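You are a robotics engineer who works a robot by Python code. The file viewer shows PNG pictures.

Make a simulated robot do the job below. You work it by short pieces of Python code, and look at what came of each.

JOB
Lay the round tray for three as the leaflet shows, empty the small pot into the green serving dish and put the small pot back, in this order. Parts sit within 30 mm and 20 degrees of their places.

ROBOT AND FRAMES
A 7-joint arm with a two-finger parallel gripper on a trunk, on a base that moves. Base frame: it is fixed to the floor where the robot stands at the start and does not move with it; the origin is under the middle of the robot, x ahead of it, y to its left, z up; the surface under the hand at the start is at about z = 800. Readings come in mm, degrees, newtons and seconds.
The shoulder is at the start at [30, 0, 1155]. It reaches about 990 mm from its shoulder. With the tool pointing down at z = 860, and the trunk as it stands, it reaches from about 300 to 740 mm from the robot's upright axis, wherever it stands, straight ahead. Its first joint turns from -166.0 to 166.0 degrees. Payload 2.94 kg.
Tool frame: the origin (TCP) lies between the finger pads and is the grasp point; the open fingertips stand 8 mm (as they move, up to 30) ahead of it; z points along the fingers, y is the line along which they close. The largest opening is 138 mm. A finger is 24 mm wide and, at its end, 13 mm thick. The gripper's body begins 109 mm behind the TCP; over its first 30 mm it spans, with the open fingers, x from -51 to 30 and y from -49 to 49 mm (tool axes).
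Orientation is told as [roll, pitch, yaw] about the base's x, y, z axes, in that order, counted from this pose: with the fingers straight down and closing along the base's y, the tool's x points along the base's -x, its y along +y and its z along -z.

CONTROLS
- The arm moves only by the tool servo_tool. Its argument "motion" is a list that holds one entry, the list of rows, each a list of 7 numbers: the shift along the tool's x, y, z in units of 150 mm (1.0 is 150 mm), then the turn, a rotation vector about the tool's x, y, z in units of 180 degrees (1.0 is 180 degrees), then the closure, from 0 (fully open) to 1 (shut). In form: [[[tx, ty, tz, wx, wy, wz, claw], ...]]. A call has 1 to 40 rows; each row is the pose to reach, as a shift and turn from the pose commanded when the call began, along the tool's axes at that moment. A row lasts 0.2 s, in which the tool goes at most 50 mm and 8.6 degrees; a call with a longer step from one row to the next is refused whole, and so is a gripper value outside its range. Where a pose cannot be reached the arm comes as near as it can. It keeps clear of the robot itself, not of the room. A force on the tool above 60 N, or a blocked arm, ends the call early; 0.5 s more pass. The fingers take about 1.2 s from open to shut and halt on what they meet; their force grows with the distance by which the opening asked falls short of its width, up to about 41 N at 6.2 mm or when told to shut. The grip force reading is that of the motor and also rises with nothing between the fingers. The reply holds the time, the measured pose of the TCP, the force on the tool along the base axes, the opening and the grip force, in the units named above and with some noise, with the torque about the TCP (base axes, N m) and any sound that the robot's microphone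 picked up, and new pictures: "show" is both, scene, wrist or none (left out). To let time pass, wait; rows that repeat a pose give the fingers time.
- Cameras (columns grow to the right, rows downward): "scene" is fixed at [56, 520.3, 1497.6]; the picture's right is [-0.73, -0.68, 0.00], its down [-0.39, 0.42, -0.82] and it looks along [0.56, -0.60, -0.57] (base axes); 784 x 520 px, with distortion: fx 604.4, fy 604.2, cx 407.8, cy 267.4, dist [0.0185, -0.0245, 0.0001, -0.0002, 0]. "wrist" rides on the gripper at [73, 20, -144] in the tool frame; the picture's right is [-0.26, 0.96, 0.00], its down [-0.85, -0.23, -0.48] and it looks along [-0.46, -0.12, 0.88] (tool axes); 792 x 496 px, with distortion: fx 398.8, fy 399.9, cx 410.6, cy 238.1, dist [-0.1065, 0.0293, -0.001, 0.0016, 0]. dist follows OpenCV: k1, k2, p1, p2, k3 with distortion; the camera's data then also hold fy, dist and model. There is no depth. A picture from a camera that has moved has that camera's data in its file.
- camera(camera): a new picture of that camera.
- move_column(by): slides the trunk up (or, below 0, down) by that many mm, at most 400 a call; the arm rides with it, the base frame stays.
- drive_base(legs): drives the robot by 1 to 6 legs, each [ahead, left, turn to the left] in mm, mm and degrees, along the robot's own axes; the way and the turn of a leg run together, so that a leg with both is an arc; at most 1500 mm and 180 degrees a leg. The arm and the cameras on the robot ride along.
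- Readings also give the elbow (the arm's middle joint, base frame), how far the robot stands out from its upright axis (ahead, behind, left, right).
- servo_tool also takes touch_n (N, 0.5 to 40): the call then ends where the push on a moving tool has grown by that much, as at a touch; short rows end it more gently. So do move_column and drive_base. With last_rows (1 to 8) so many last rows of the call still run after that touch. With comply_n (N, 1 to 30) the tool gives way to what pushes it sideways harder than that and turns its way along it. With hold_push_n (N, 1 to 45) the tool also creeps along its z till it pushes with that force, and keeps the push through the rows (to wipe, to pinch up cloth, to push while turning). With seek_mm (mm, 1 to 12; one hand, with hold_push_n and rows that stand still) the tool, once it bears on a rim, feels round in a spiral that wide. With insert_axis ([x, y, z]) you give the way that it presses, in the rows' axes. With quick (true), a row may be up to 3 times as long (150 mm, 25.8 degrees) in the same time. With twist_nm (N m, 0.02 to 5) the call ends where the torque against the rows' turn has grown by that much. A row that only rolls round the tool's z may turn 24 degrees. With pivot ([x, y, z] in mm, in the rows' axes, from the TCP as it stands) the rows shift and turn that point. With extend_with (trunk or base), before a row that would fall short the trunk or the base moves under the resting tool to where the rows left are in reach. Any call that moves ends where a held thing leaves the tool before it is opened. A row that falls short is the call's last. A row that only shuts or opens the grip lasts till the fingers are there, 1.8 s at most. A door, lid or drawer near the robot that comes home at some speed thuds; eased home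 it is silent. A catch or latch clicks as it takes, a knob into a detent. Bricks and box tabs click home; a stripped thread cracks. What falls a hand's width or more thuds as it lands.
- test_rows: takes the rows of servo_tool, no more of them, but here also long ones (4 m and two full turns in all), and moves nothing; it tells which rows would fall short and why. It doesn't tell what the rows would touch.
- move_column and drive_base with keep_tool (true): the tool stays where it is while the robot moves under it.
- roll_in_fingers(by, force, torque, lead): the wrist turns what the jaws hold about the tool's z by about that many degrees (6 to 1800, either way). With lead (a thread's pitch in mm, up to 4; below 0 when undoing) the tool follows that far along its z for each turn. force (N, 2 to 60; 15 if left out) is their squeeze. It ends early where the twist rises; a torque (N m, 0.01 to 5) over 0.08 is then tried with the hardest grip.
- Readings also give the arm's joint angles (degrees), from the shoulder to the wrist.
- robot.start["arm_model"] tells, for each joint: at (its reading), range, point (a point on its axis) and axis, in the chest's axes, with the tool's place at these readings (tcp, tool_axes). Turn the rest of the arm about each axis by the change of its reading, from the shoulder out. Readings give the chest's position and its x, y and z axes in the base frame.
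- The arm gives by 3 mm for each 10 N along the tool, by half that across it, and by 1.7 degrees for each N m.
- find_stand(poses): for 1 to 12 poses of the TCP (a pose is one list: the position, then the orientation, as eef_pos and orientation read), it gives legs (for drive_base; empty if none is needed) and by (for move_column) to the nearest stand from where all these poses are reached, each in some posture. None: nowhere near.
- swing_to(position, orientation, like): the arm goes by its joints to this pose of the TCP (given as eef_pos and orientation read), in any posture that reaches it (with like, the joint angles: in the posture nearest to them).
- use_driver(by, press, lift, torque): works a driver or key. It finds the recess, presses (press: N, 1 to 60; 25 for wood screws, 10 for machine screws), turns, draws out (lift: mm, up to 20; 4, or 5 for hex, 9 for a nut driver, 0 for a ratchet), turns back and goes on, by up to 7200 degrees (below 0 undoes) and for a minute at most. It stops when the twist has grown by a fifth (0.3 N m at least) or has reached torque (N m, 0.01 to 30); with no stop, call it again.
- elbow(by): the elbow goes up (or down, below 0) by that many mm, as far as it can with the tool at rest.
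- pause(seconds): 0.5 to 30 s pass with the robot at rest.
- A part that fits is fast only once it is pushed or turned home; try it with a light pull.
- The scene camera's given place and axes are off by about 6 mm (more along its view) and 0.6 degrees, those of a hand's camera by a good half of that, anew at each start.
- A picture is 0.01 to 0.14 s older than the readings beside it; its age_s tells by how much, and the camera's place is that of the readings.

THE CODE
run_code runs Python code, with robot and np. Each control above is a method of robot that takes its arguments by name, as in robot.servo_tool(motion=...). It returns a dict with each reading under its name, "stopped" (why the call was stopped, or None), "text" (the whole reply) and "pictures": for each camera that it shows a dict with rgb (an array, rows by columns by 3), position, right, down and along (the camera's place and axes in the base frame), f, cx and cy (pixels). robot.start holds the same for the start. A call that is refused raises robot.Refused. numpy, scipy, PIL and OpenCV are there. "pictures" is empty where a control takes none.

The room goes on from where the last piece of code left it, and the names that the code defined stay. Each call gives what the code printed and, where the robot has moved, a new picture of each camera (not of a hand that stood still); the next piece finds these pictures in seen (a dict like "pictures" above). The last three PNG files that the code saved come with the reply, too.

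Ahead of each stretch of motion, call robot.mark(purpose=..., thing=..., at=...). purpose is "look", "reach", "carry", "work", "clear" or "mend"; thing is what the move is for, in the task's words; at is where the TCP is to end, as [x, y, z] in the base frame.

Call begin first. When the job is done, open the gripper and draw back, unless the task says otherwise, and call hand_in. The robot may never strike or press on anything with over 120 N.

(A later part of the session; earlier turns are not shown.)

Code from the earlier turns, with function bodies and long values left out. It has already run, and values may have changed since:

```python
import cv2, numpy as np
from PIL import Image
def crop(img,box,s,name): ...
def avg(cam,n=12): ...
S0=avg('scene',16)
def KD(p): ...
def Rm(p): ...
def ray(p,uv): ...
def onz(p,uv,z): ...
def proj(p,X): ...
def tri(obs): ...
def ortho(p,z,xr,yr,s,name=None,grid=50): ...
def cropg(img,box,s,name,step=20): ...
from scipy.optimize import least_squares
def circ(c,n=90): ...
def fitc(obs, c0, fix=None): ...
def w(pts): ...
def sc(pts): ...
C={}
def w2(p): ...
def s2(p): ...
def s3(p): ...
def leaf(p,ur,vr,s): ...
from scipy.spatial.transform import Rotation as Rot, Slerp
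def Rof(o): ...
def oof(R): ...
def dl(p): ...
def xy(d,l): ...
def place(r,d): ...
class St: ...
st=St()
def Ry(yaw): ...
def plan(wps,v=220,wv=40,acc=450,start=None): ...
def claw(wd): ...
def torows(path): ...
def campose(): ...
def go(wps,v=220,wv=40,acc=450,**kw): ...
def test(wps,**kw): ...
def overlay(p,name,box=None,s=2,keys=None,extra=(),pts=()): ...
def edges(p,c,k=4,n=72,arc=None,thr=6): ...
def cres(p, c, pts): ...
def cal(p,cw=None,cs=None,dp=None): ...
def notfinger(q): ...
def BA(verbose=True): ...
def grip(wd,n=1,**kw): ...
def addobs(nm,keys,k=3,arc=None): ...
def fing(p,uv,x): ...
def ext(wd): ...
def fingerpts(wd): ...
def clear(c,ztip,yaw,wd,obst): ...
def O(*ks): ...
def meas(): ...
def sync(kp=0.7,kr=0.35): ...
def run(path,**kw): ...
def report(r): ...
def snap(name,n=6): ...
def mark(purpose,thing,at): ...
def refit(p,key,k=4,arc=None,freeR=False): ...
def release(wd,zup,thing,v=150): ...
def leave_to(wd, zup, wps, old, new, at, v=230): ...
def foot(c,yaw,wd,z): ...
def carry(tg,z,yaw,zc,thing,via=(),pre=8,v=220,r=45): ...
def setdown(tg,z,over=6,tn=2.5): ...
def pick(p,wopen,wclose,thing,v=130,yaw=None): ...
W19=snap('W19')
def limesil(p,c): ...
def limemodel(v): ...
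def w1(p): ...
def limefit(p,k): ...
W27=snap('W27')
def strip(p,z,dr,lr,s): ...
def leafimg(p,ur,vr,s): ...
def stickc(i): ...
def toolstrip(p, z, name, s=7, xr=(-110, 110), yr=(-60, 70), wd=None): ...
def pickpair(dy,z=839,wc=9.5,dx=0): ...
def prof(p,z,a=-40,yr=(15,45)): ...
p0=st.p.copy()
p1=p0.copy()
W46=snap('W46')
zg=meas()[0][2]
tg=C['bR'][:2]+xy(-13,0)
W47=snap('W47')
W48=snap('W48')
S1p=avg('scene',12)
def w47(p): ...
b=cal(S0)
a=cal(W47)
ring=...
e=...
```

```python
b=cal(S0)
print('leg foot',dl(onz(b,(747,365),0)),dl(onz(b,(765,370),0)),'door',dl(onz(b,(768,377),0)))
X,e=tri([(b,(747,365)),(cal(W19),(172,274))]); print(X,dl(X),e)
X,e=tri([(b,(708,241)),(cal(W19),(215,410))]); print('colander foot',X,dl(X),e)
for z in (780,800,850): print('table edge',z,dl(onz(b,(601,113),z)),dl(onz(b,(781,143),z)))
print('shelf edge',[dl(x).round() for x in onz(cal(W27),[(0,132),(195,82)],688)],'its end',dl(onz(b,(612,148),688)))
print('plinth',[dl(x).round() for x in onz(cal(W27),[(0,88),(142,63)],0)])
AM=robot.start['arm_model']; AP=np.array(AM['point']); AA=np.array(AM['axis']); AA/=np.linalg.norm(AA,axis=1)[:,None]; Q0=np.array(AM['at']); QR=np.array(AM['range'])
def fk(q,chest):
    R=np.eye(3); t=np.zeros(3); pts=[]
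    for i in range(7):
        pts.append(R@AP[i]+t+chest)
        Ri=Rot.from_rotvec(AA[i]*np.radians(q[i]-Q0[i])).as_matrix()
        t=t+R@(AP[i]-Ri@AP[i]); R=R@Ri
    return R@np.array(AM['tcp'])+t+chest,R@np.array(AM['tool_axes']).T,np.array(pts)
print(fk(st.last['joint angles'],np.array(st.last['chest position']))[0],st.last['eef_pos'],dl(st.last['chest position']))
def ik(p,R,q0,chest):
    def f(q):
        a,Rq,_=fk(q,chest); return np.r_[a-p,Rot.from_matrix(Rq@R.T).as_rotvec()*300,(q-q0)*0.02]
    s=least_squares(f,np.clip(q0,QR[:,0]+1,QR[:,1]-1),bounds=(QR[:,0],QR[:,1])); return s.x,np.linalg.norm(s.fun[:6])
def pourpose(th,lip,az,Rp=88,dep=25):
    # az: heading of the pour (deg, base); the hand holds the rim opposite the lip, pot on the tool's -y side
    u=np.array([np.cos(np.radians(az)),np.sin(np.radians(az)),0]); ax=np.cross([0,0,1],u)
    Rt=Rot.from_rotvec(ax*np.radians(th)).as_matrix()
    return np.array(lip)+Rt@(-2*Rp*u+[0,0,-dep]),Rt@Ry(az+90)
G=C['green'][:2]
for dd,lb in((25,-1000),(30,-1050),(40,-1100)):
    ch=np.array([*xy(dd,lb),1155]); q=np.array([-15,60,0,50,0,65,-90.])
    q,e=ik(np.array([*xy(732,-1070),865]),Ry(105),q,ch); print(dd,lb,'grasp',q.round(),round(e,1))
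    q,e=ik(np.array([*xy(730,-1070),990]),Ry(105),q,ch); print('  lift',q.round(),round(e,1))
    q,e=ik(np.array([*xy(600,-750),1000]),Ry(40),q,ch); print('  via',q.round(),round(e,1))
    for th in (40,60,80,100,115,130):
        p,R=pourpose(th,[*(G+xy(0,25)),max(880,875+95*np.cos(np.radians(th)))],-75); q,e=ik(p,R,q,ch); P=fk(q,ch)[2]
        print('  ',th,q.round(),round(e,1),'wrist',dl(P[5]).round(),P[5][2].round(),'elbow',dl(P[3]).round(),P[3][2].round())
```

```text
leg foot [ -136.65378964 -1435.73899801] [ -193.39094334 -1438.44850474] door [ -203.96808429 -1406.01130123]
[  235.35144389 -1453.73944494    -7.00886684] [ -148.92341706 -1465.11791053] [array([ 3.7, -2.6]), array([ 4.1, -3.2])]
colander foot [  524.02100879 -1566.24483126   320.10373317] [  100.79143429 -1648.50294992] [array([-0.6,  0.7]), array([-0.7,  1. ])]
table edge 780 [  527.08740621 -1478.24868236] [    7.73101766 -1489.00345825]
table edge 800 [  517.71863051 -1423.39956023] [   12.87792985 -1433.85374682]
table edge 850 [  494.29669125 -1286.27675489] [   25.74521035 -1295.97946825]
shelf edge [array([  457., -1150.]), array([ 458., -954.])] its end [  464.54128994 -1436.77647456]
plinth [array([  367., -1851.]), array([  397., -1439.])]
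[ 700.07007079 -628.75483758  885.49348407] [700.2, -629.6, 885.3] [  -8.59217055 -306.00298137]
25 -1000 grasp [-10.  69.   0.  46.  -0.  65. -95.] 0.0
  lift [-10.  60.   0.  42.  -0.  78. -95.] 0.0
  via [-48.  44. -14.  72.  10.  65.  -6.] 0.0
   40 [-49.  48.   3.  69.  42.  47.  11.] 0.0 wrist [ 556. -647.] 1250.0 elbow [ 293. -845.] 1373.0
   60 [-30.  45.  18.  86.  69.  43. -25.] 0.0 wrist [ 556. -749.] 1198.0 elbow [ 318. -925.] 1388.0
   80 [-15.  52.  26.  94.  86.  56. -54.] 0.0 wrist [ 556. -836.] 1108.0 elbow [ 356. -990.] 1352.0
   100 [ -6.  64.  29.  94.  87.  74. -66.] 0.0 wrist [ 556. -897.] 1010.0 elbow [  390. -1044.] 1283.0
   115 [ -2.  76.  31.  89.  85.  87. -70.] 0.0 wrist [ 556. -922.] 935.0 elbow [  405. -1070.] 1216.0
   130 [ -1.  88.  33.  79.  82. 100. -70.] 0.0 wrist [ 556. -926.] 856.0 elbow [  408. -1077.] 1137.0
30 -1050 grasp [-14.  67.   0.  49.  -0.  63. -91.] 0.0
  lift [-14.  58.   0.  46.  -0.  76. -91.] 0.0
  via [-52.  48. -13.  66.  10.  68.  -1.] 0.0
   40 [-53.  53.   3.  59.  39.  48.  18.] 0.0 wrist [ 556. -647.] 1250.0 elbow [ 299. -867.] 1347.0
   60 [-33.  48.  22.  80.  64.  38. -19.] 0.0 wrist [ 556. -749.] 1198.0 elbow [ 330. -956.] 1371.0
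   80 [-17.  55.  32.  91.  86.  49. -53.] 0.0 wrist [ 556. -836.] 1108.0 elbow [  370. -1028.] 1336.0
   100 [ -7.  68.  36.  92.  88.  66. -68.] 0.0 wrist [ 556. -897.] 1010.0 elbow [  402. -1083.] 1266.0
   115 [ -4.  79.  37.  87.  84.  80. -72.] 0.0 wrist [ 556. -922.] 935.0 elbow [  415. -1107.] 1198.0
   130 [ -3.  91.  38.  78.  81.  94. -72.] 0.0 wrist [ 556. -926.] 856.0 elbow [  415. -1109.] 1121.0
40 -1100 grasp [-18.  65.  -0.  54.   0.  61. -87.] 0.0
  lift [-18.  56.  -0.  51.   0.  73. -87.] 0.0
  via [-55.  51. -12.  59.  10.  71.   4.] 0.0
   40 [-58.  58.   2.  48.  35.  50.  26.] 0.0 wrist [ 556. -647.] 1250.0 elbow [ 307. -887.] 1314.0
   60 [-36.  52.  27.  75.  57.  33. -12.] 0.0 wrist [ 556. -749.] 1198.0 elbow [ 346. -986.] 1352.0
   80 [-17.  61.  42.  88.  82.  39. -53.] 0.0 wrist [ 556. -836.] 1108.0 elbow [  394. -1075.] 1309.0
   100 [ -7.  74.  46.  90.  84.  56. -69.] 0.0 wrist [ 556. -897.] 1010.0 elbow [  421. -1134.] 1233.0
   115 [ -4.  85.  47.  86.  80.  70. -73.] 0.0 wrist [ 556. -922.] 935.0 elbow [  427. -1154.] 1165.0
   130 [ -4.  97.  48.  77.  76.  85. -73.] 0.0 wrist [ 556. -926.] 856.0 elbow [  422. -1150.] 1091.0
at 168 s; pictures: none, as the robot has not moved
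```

```python
mark('clear','chopsticks',[st.p[0],st.p[1],1040]); grip(26)
pu=np.array([*xy(530,-775),1045])
go([dict(p=[st.p[0],st.p[1],935],r=25,v=150,yaw=15),dict(p=pu,yaw=100,w=40)],v=200)
W49=snap('W49')
def drive(legs,**kw):
    pa,Ra=meas(); r=robot.drive_base(legs=legs,**kw); st.last=r
    pb,Rb=meas(); st.p=st.p+(pb-pa); st.R=Rot.from_euler('z',oof(Rb)[2]-oof(Ra)[2],degrees=True).as_matrix()@st.R
    report(r); print('base',r['robot x, y, heading'],dl(r['chest position']).round(),r['stopped']); return r
mark('reach','small pot',[*xy(732,-1070),865])
v=xy(0,-290)
r=drive([[float(v[0]),float(v[1]),0]])
W50=snap('W50',10)
Image.fromarray(W49['rgb']).save('a.png')
cropg(W50['rgb'],(0,80,400,400),3.5,'b.png')
```

```text
t 168.1 pos [ 700.3 -630.   886.3] cmd [ 700.4 -630.   886.4] ori [-0.2 -0.1 14.9] [-0.1 -0.1 15. ] F [-0.3, -0.2, -0.2] T [0.02, -0.01, -0.02] w 26.0 gf 0.0 q [29, 68, 1, 44, -2, 68, -43]
    ['mean force: [0.01, -0.07, 0.11]']
t 171.4 pos [ 714.1 -609.8 1044.3] cmd [ 712.5 -611.4 1045. ] ori [ -0.1  -0.  100. ] [  0.   0. 100.] F [-0.3, -0.6, 0.3] T [0.01, -0.01, 0.0] w 40.0 gf 0.1 q [30, 64, 14, 28, -12, 89, -124]
t 174.4 pos [ 788.8 -889.5 1044.8] cmd [ 788.3 -890.  1045. ] ori [-0.1 -0.  99.9] [-0.  -0.  99.9] F [-0.4, 0.5, 0.0] T [-0.04, 0.01, 0.0] w 40.0 gf 0.1 q [30, 64, 14, 28, -12, 89, -124]
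base [145.2, -577.4, 0.4] [  -9. -596.] None
at 174 s; pictures: scene, wrist, a.png, b.png
```

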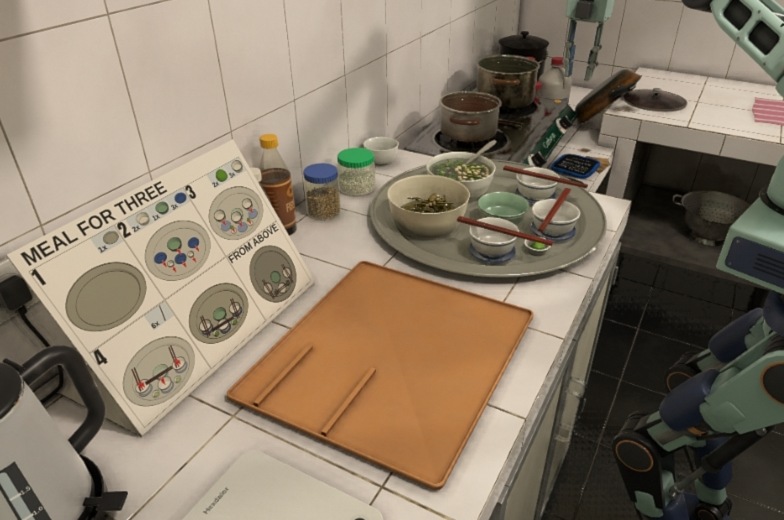

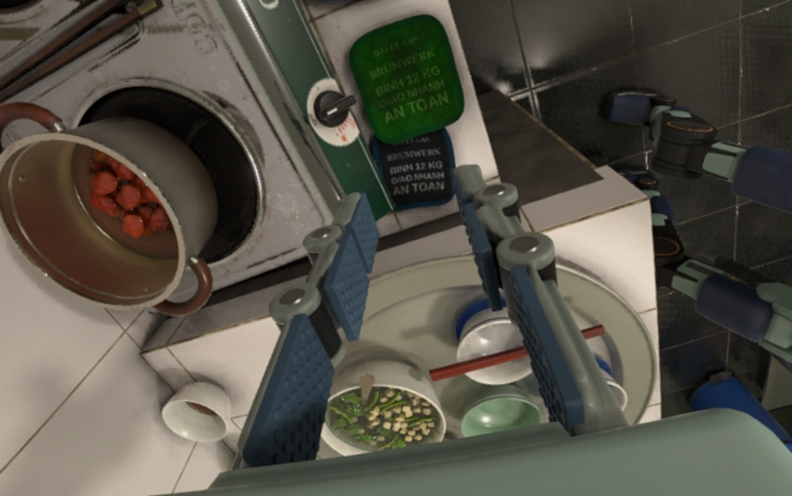

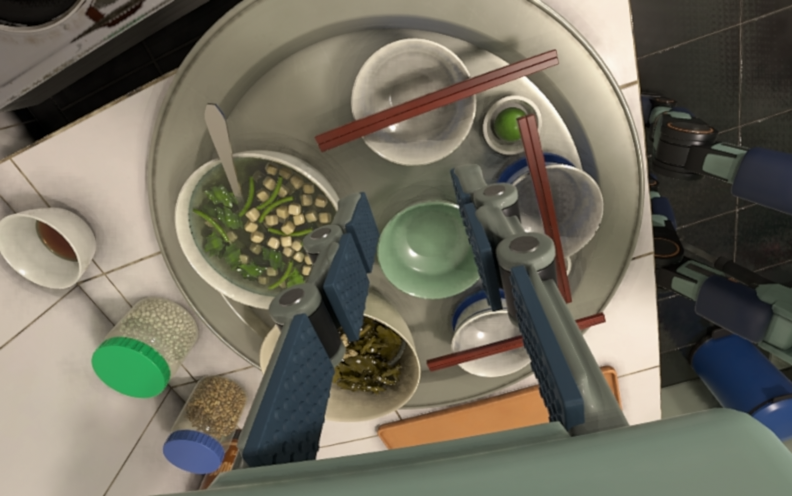

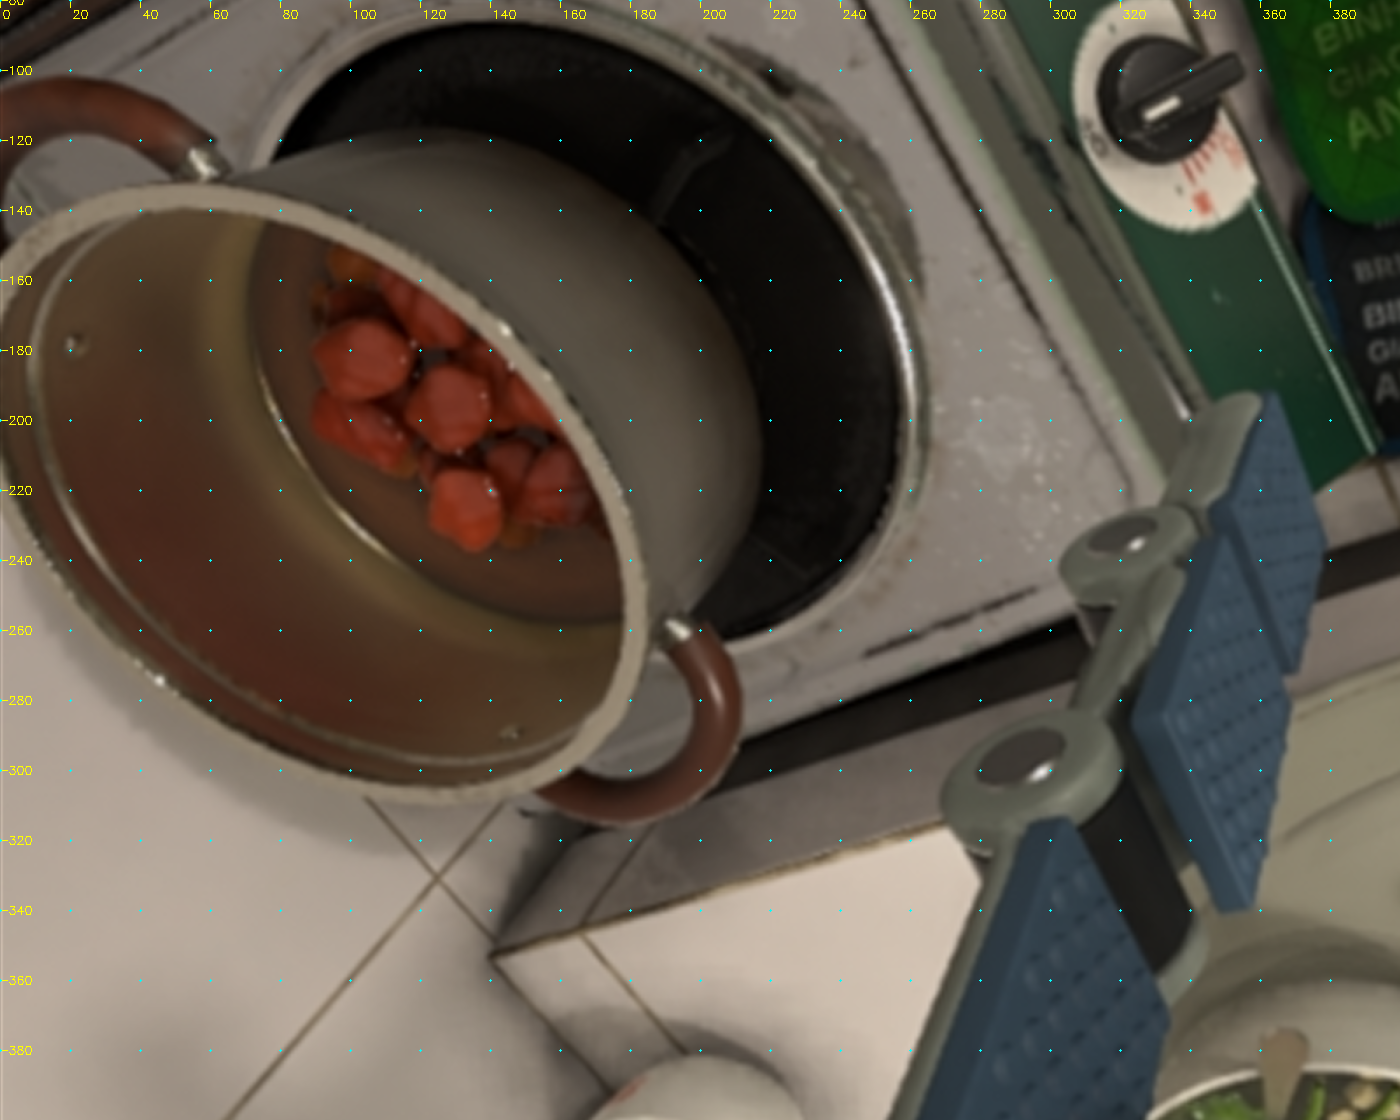

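```python
def w50(p): return np.array(p)/3.5+[0,80]
a=cal(W50); b=cal(S0)
C['pot'],e=fitc([(a,w50([(0,255),(100,197),(200,183),(350,218),(500,318),(600,445),(648,590),(620,715),(530,785),(420,802),(300,775),(160,685),(50,565),(0,470)])),(b,s3([(277,570),(480,495),(708,575),(500,655),(350,630),(640,635)]))],(1072,-830,890,88)); print('rim',C['pot'].round(1),dl(C['pot']).round(1),e)
P_=C['pot']
ri,e=fitc([(a,w50([(100,222),(200,206),(350,243),(500,347),(590,470),(622,590),(595,705),(520,765),(420,784),(300,757),(165,668),(55,545)]))],(P_[0],P_[1],P_[2],83),fix=[2]); print('inner',ri.round(1),e)
fl,e=fitc([(a,w50([(262,228),(247,300),(270,400),(340,505),(450,590),(550,620),(615,620)]))],(P_[0],P_[1],800,75),fix=[0,1]); print('floor',fl.round(1),e)
bo,e=fitc([(a,w50([(450,130),(570,165),(680,245),(745,360),(762,460),(735,560)])),(b,s3([(290,780),(380,838),(490,850),(600,835),(680,770)]))],(P_[0],P_[1],810,82),fix=[0,1]); print('bottom',bo.round(1),e)
for nm,u,v in(('h near root R',(675,628),(552,700)),('h near root L',(555,783),(355,690)),('h tip',(690,785),(450,715))):
    X,e=tri([(a,w50(u)),(b,s3(v))]); r_=dl(X)-dl(P_); print(nm,X.round(),r_.round(),np.degrees(np.arctan2(r_[1],r_[0])).round(),e)
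for nm,u in(('far root',(205,163)),('rivet far',(78,343)),('rivet near',(511,733)),('near root',(675,628))):
    d=ray(a,w50(u))[0]; ts=np.arange(200,600,0.5); X=a['position']+ts[:,None]*d; rr=np.linalg.norm(X[:,:2]-P_[:2],axis=1)
    R_=88 if 'root' in nm else 82
    for j in np.where(np.diff(np.sign(rr-R_)))[0]:
        r_=dl(X[j])-dl(P_); print(nm,X[j][2].round(),np.degrees(np.arctan2(r_[1],r_[0])).round())
overlay(a,'a.png',(0,80,300,340),4.5,keys=['pot'],extra=[fl,bo])
ortho(cal(W49),858,(450,900),(-760,-250),2.4,'b.png')
```

```text
rim [1083.4 -837.4  890.2   87.8] [  829.7 -1089.3] 1.2203014160310621
inner [1084.3 -837.9  890.2   82. ] 0.8852257001374598
floor [1083.4 -837.4  802.6   83.8] 0.7731028700343858
bottom [1083.4 -837.4  804.3   81.6] 0.9670918788498127
h near root R [1010. -788.  869.] [-58.  66.] 131.0 [array([ 1.5, -1. ]), array([-0.4, -0.4])]
h near root L [1069. -739.  870.] [11. 99.] 83.0 [array([ 0.4, -0.3]), array([-0.1, -0.2])]
h tip [1022. -739.  874.] [-34. 111.] 107.0 [array([ 1.4, -1. ]), array([-0.4, -0.5])]
rivet far 961.0 -135.0
rivet far 868.0 -51.0
rivet near 944.0 142.0
rivet near 867.0 78.0
near root 872.0 132.0
near root 809.0 94.0
at 174 s; pictures: a.png, b.png
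```

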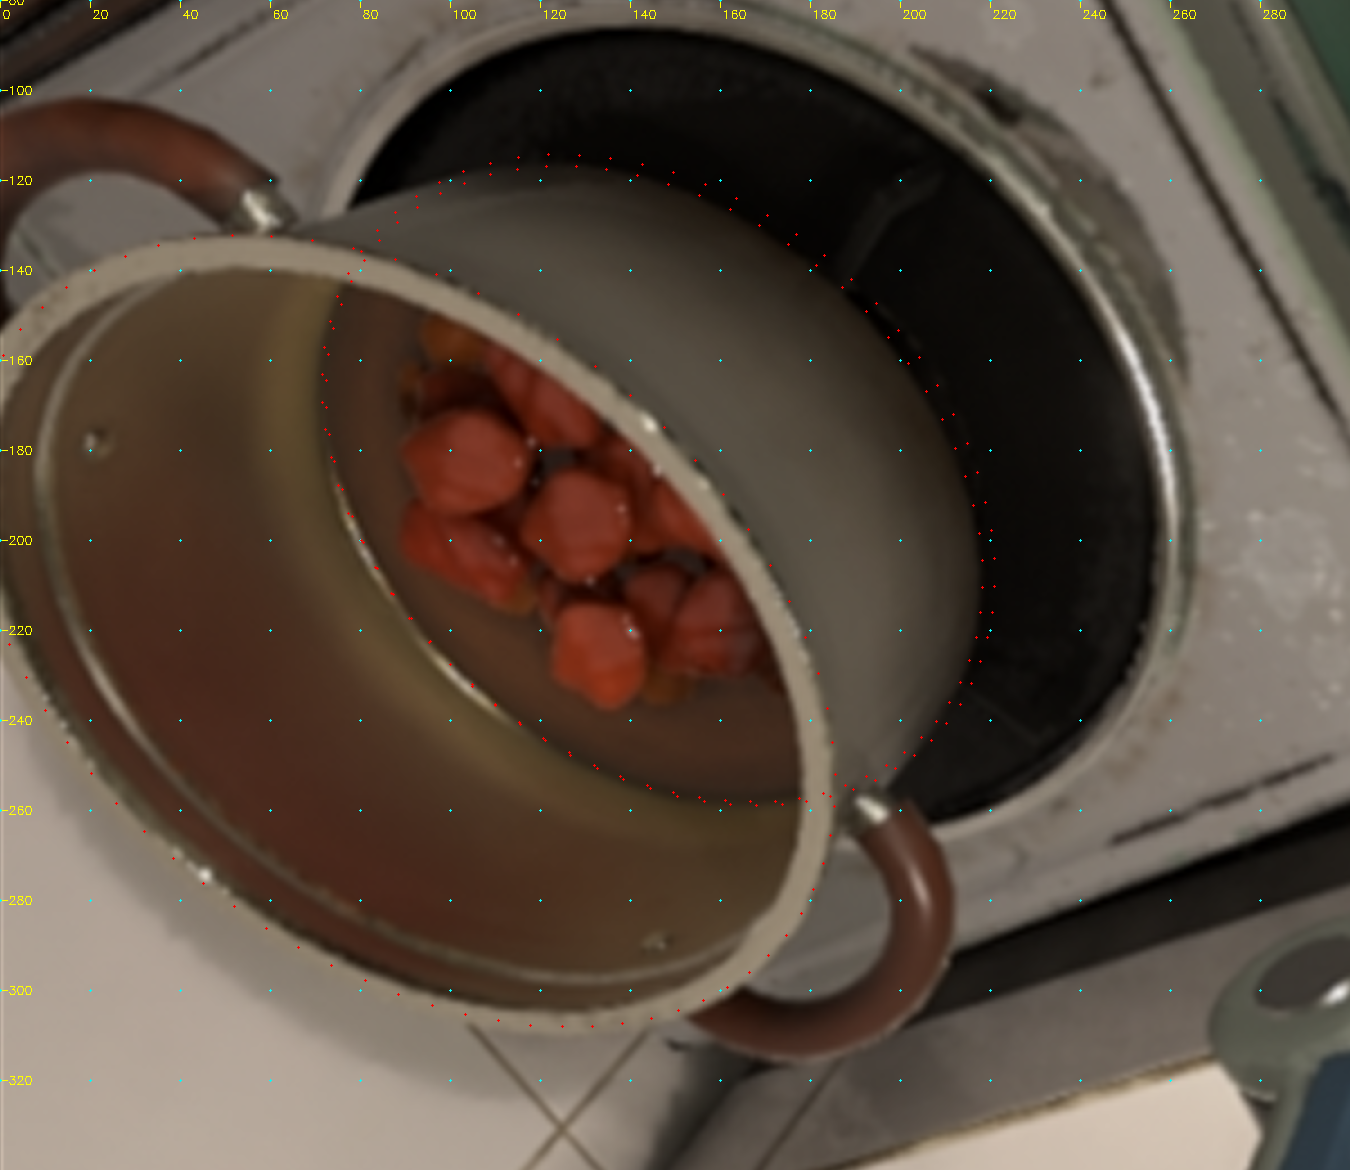

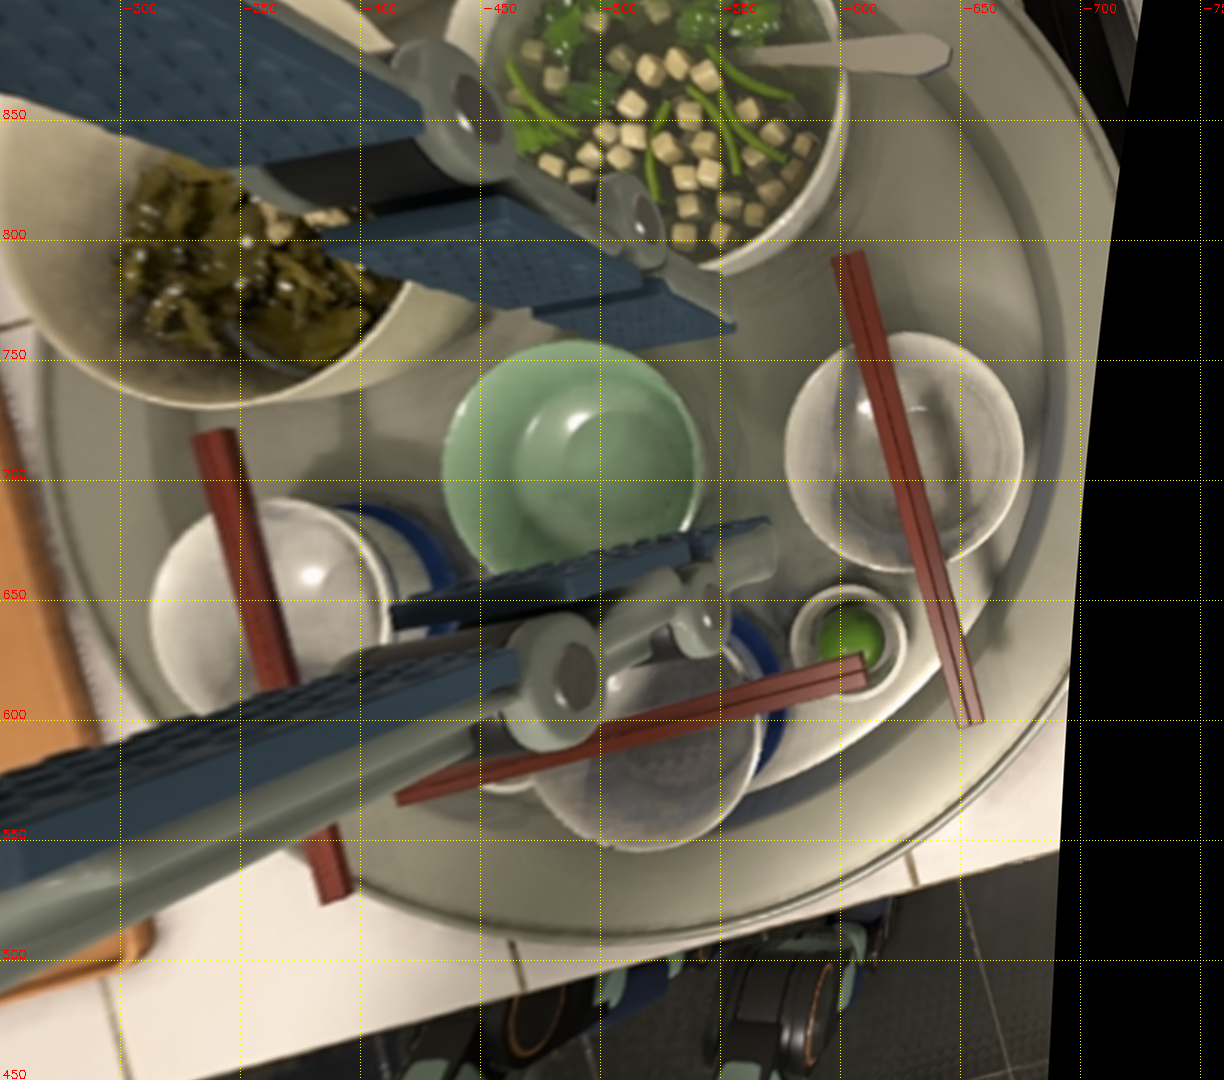

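```python
cur=dl(st.last['chest position']); print(cur)
l1=xy(0,-960-cur[1]); l2=xy(42-cur[0],-110)
pa,Ra=meas()
mark('reach','small pot',[*xy(747,-1104),865])
r=robot.drive_base(legs=[[float(l1[0]),float(l1[1]),0],[float(l2[0]),float(l2[1]),0]],keep_tool=True); st.last=r
print(r['text']); print(dl(r['chest position']))
pb,Rb=meas(); print(pa,pb,oof(Ra),oof(Rb)); sync(1,1)
W51=snap('W51')
```

```text
[  -8.69471192 -596.16341886]
time_s: 184.8
eef_pos: [789.5, -887.5, 1043.2]
orientation: [0.0, 0.1, 99.6]
force: [0.0, -1.3, -0.1]
ft_torque: [-0.01, 0.03, 0.0]
width: 40.0
gripper_force: 0.0
joint angles: [1.6, 20.6, 22.3, 104.7, -9.3, 56.4, -75.3]
elbow: [505.4, -1008.6, 1481.1]
trunk travel left (down, up): [-375.0, 78.0]
robot x, y, heading: [314.3, -1011.8, -0.1]
stands out: [524.0, 283.0, 283.0, 283.0]
chest position: [316.2, -1018.9, 1155.2]
chest axes: [[1.0, -0.0038, 0.0001], [0.0038, 1.0, -0.0001], [-0.0001, 0.0001, 1.0]]
[   41.71502122 -1066.02040647]
[ 788.81007826 -889.54930279 1044.81873924] [ 789.02490669 -886.72451142 1044.11374657] [-1.02513325e-01 -1.98341345e-02  9.99273711e+01] [-4.96387248e-02  3.32695583e-02  9.96482035e+01]
at 185 s; pictures: scene, wrist
```

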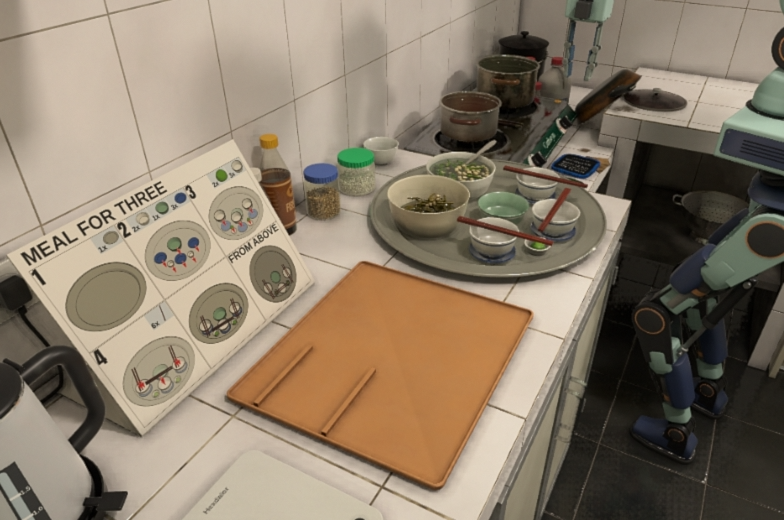

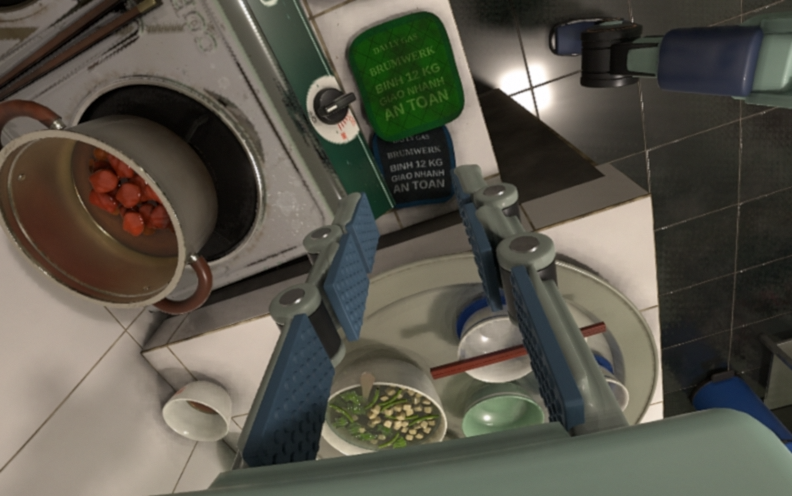

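```python
GA=209.  # base azimuth of the grasp, square to the handles
def gpos(z,Rw=84): return np.array([*(C['pot'][:2]+Rw*np.array([np.cos(np.radians(GA)),np.sin(np.radians(GA))])),z])
wp=[dict(p=gpos(985)+[-15,-5,0],yaw=GA-90,w=34,r=50),dict(p=gpos(945))]
seq=wp+[dict(p=gpos(862),r=0),dict(p=gpos(990),r=0),dict(p=[*xy(600,-750),1010],yaw=40)]
for th in (45,70,90,110,125,140):
    p,R=pourpose(th,[*(G+xy(0,20)),max(875,875+95*np.cos(np.radians(th)),875+(th-120)*3)],-75,Rp=84); seq.append(dict(p=p,R=R,r=0))
test(seq)
mark('reach','small pot',gpos(862))
go(wp,v=200)
W52=snap('W52',10)
c=refit(W52,'pot',k=6,freeR=True)
overlay(cal(W52),'a.png',(0,0,520,420),3,keys=[],extra=[c])
```

```text
every row is in reach
t 187.0 pos [1008.2 -877.8  945.4] cmd [1009.9 -878.1  945. ] ori [0.000e+00 1.000e-01 1.193e+02] [  0.   0. 119.] F [0.1, 1.1, -0.3] T [-0.04, 0.0, 0.01] w 33.9 gf 0.1 q [-4, 63, 21, 46, -20, 73, -100]
pot refit [1082.3 -838.6  890.2   86.9] shift [-1.1 -1.2  0.  -1. ] inl 32 / 46
at 187 s; pictures: scene, wrist, a.png
```

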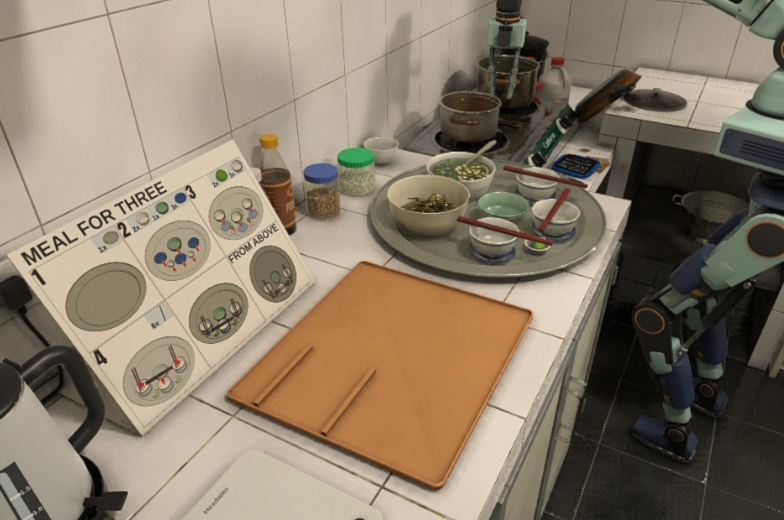

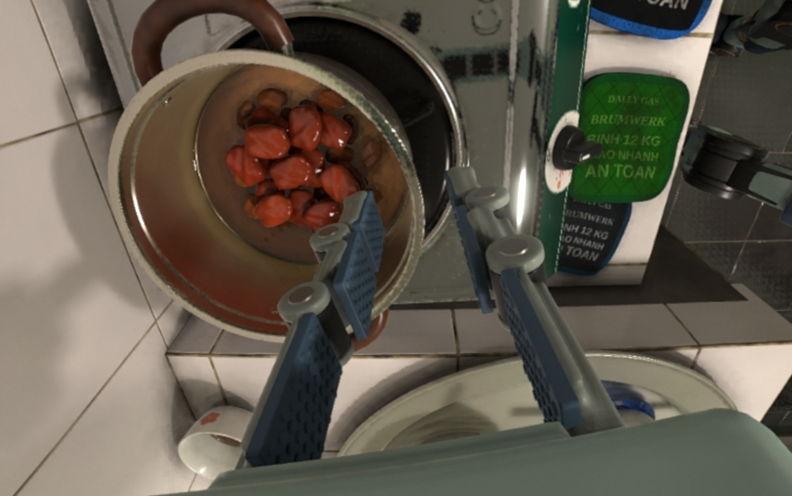

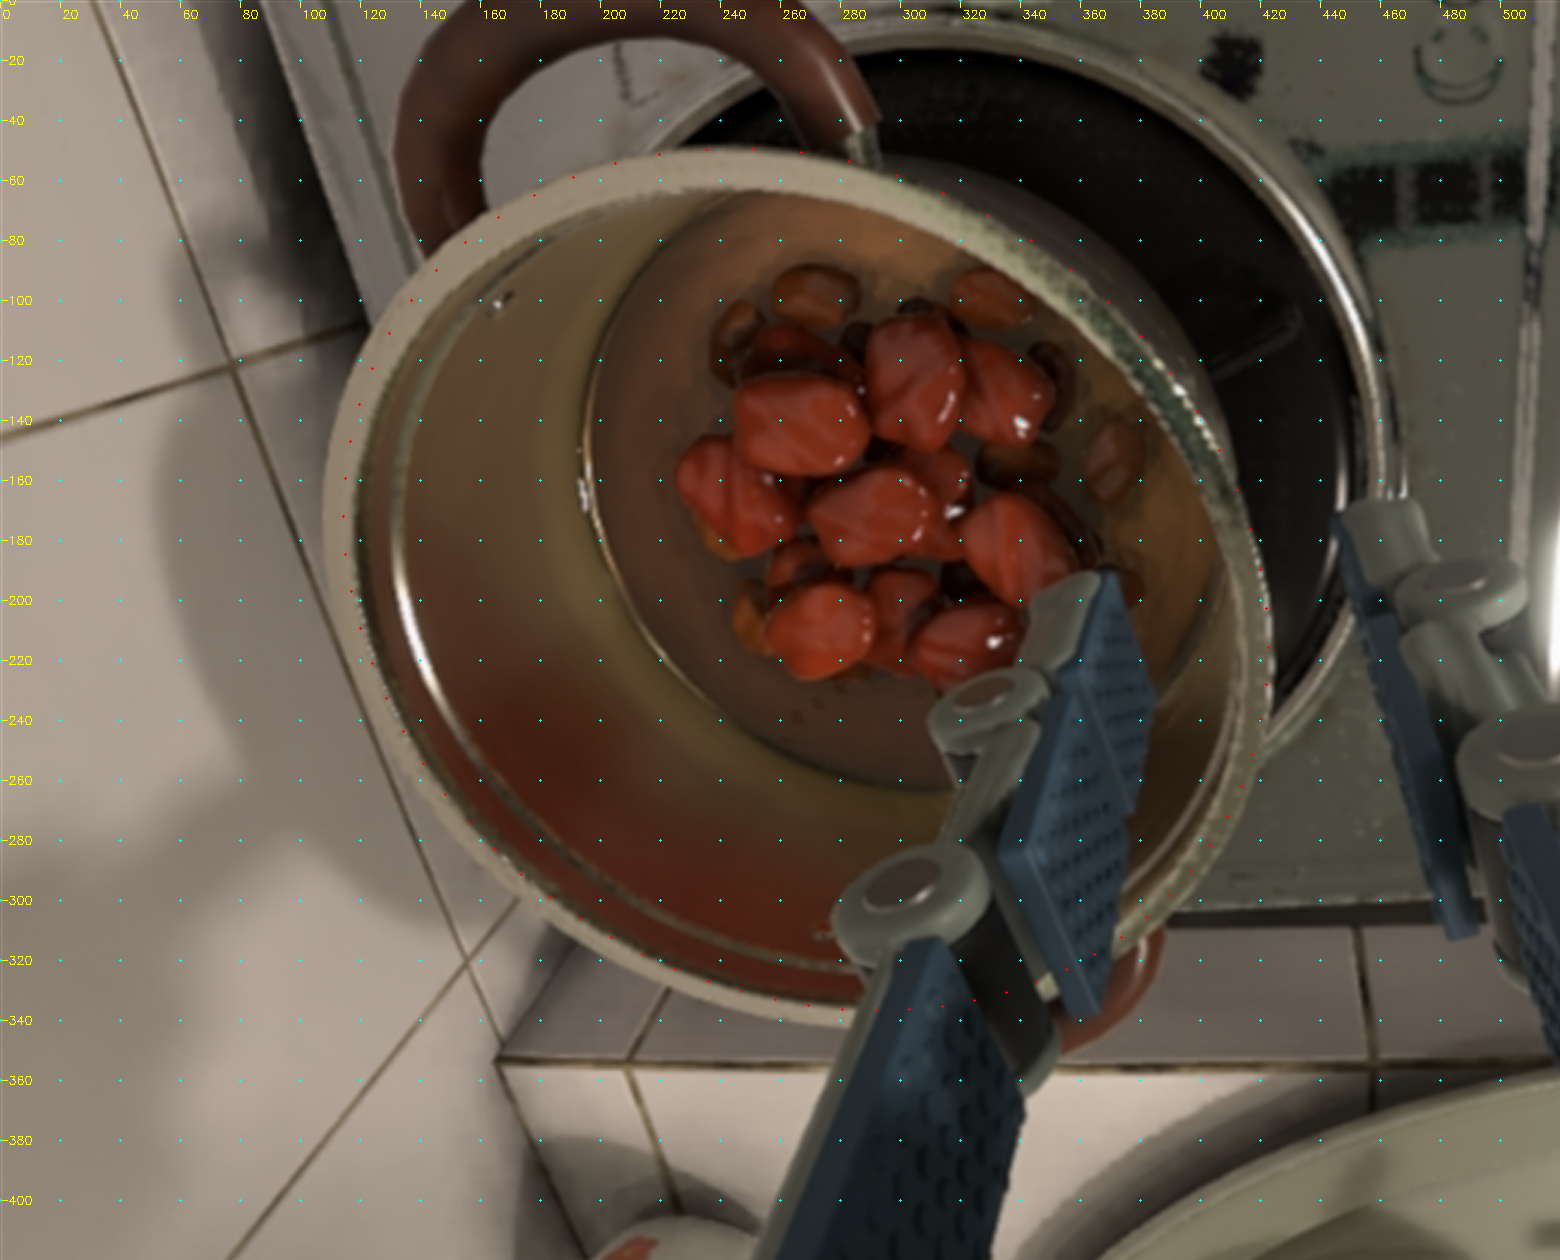

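```python
a=cal(W50); b=cal(S0); c2=cal(W52)
o52=np.array([(323,520),(345,390),(430,255),(560,175),(740,146),(900,180),(1060,268),(1190,395),(1258,540),(1272,660),(1235,830),(850,1027),(700,1000),(520,895),(390,735)])/3
i52=np.array([(356,520),(385,385),(470,278),(600,207),(745,188),(890,220),(1030,300),(1150,410),(1220,540),(1238,660),(850,1003),(700,975),(530,875),(410,720)])/3
C['pot'],e=fitc([(a,w50([(0,255),(100,197),(200,183),(350,218),(500,318),(600,445),(648,590),(620,715),(530,785),(420,802),(300,775),(160,685),(50,565),(0,470)])),(c2,o52),(b,s3([(277,570),(480,495),(708,575),(500,655),(350,630),(640,635)]))],C['pot']); print('rim',C['pot'].round(1),e)
P_=C['pot']
ri,e=fitc([(c2,i52),(a,w50([(100,222),(200,206),(350,243),(500,347),(590,470),(622,590),(595,705),(520,765),(420,784),(300,757),(165,668),(55,545)]))],(P_[0],P_[1],P_[2],83)); print('inner',ri.round(1),e)
fl,e=fitc([(c2,np.array([(690,210),(610,320),(587,470),(620,600),(720,715),(850,780),(940,793),(1200,620),(1160,705)])/3),(a,w50([(262,228),(247,300),(270,400),(340,505),(450,590),(550,620),(615,620)]))],(P_[0],P_[1],800,80)); print('floor',fl.round(1),e)
for nm,u,v in(('rivet far',(497,303),(78,343)),('rivet near',(823,933),(511,733)),('root far',(860,150),(205,163)),('chunk',(800,425),(365,355)),('chunk',(875,515),(447,405)),('chunk',(820,632),(465,508)),('chunk low',(735,495),(360,430))):
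    X,e=tri([(c2,np.array(u)/3),(a,w50(v))]); r_=X[:2]-P_[:2]; print(nm,X.round(),np.linalg.norm(r_).round(1),np.degrees(np.arctan2(r_[1],r_[0])).round(),e)
overlay(c2,'a.png',(0,0,520,420),3,keys=['pot'],extra=[ri,fl])
```

```text
rim [1082.7 -837.4  892.2   88.4] 1.3746787781723082
inner [1082.9 -837.7  892.1   82. ] 1.2774619360950872
floor [1082.3 -838.3  806.3   82. ] 1.432287186824431
rivet far [1152. -885.  866.] 83.6 -34.0 [array([ 0.3, -1.2]), array([0.1, 0.7])]
rivet near [1077. -756.  869.] 81.5 94.0 [array([ 0.5, -1. ]), array([-0.2,  0.7])]
root far [1086. -926.  871.] 88.3 -88.0 [array([ 0.1, -0.8]), array([0.2, 0.5])]
chunk [1104. -862.  829.] 32.3 -50.0 [array([ 0.3, -1.2]), array([0.1, 0.8])]
chunk [1085. -845.  829.] 7.4 -73.0 [array([ 0.2, -0.7]), array([0. , 0.5])]
chunk [1095. -811.  827.] 29.2 65.0 [array([ 0.2, -0.6]), array([-0. ,  0.4])]
chunk low [1118. -840.  827.] 35.7 -4.0 [array([-0.1,  0.4]), array([-0. , -0.3])]
at 187 s; pictures: a.png
```

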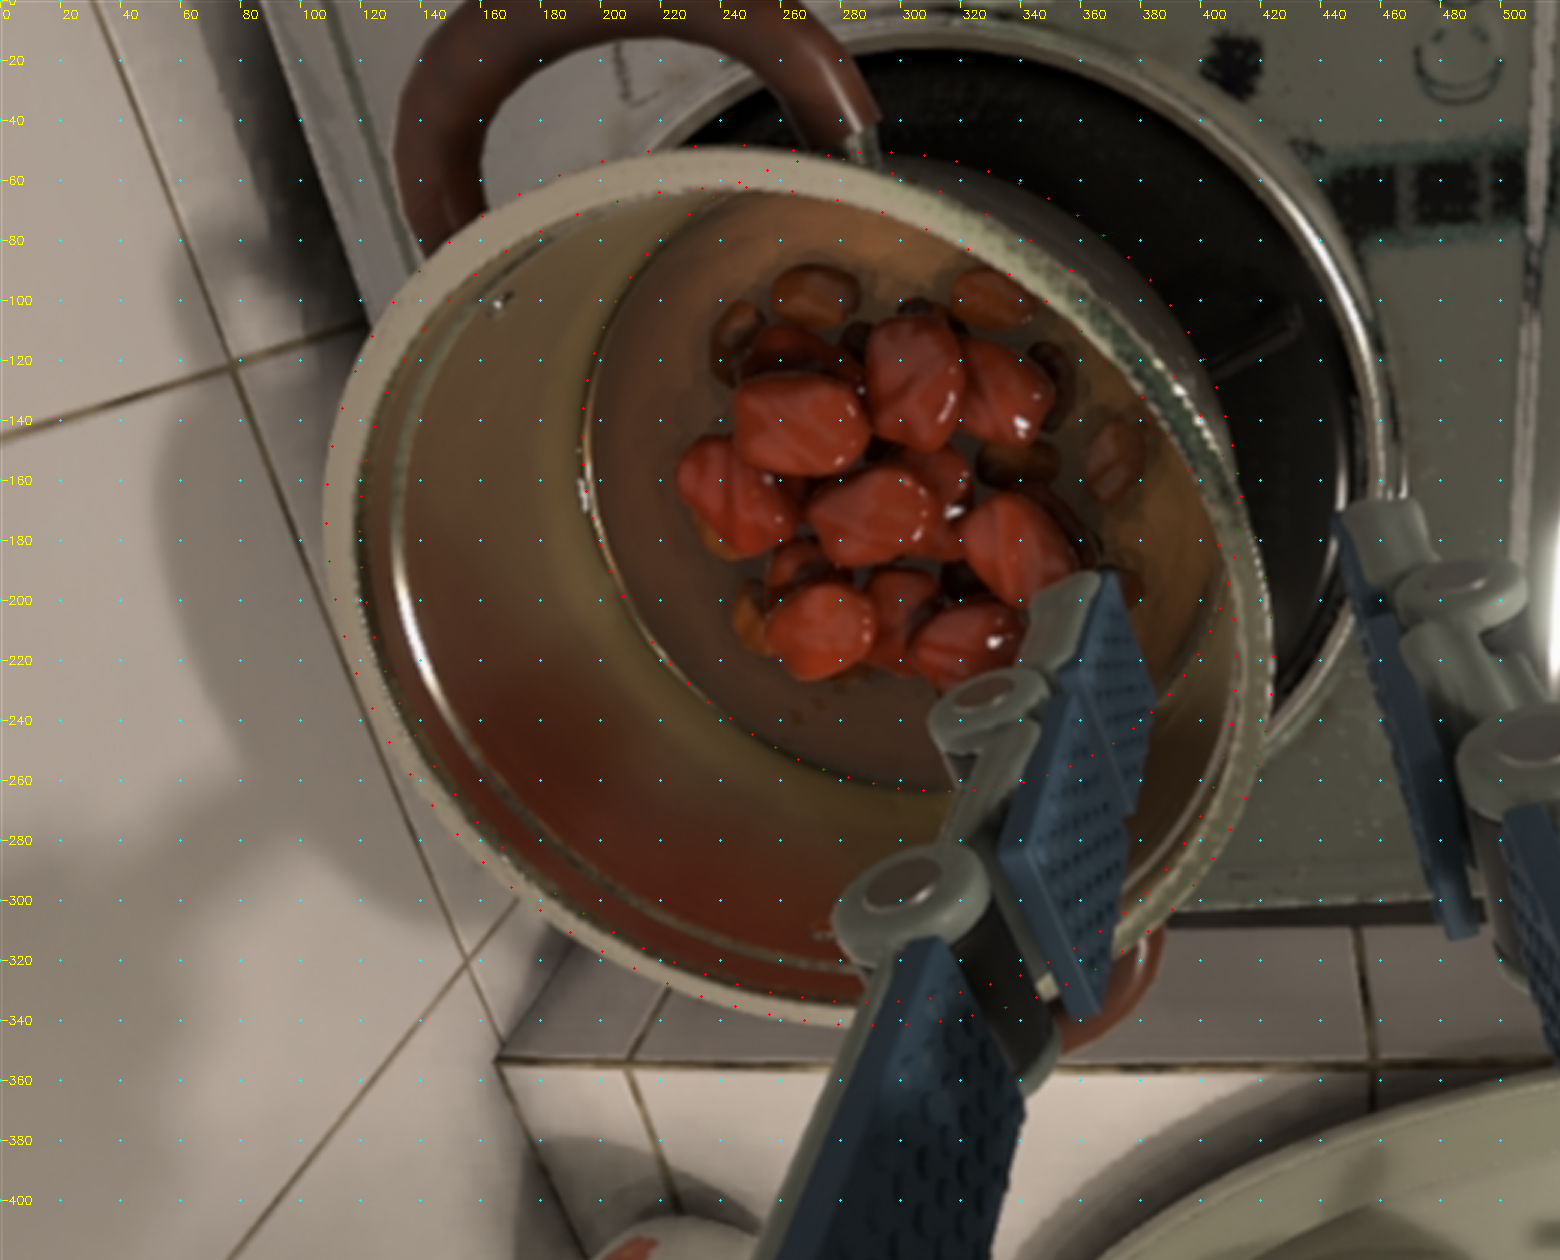

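```python
POT0=C['pot'].copy()
pg=gpos(868,83.3)
mark('reach','small pot',pg)
path=plan([dict(p=gpos(925,83.3),w=26,r=10,yaw=GA-90),dict(p=pg,w=25)],v=100,acc=300)
r=run(path)
print(meas()[0]-pg)
W53=snap('W53')
overlay(cal(W53),'a.png',(0,0,520,420),3,keys=['pot'])
```

```text
t 188.5 pos [1011.2 -875.2  869.5] cmd [1009.8 -877.8  868. ] ori [-1.000e-01  2.000e-01  1.193e+02] [  0.   0. 119.] F [0.7, 0.1, 0.7] T [0.02, -0.03, 0.03] w 26.0 gf 0.1 q [-5, 70, 20, 47, -21, 66, -99]
[1.39219628 2.6372916  1.53826837]
at 188 s; pictures: scene, wrist, a.png
```

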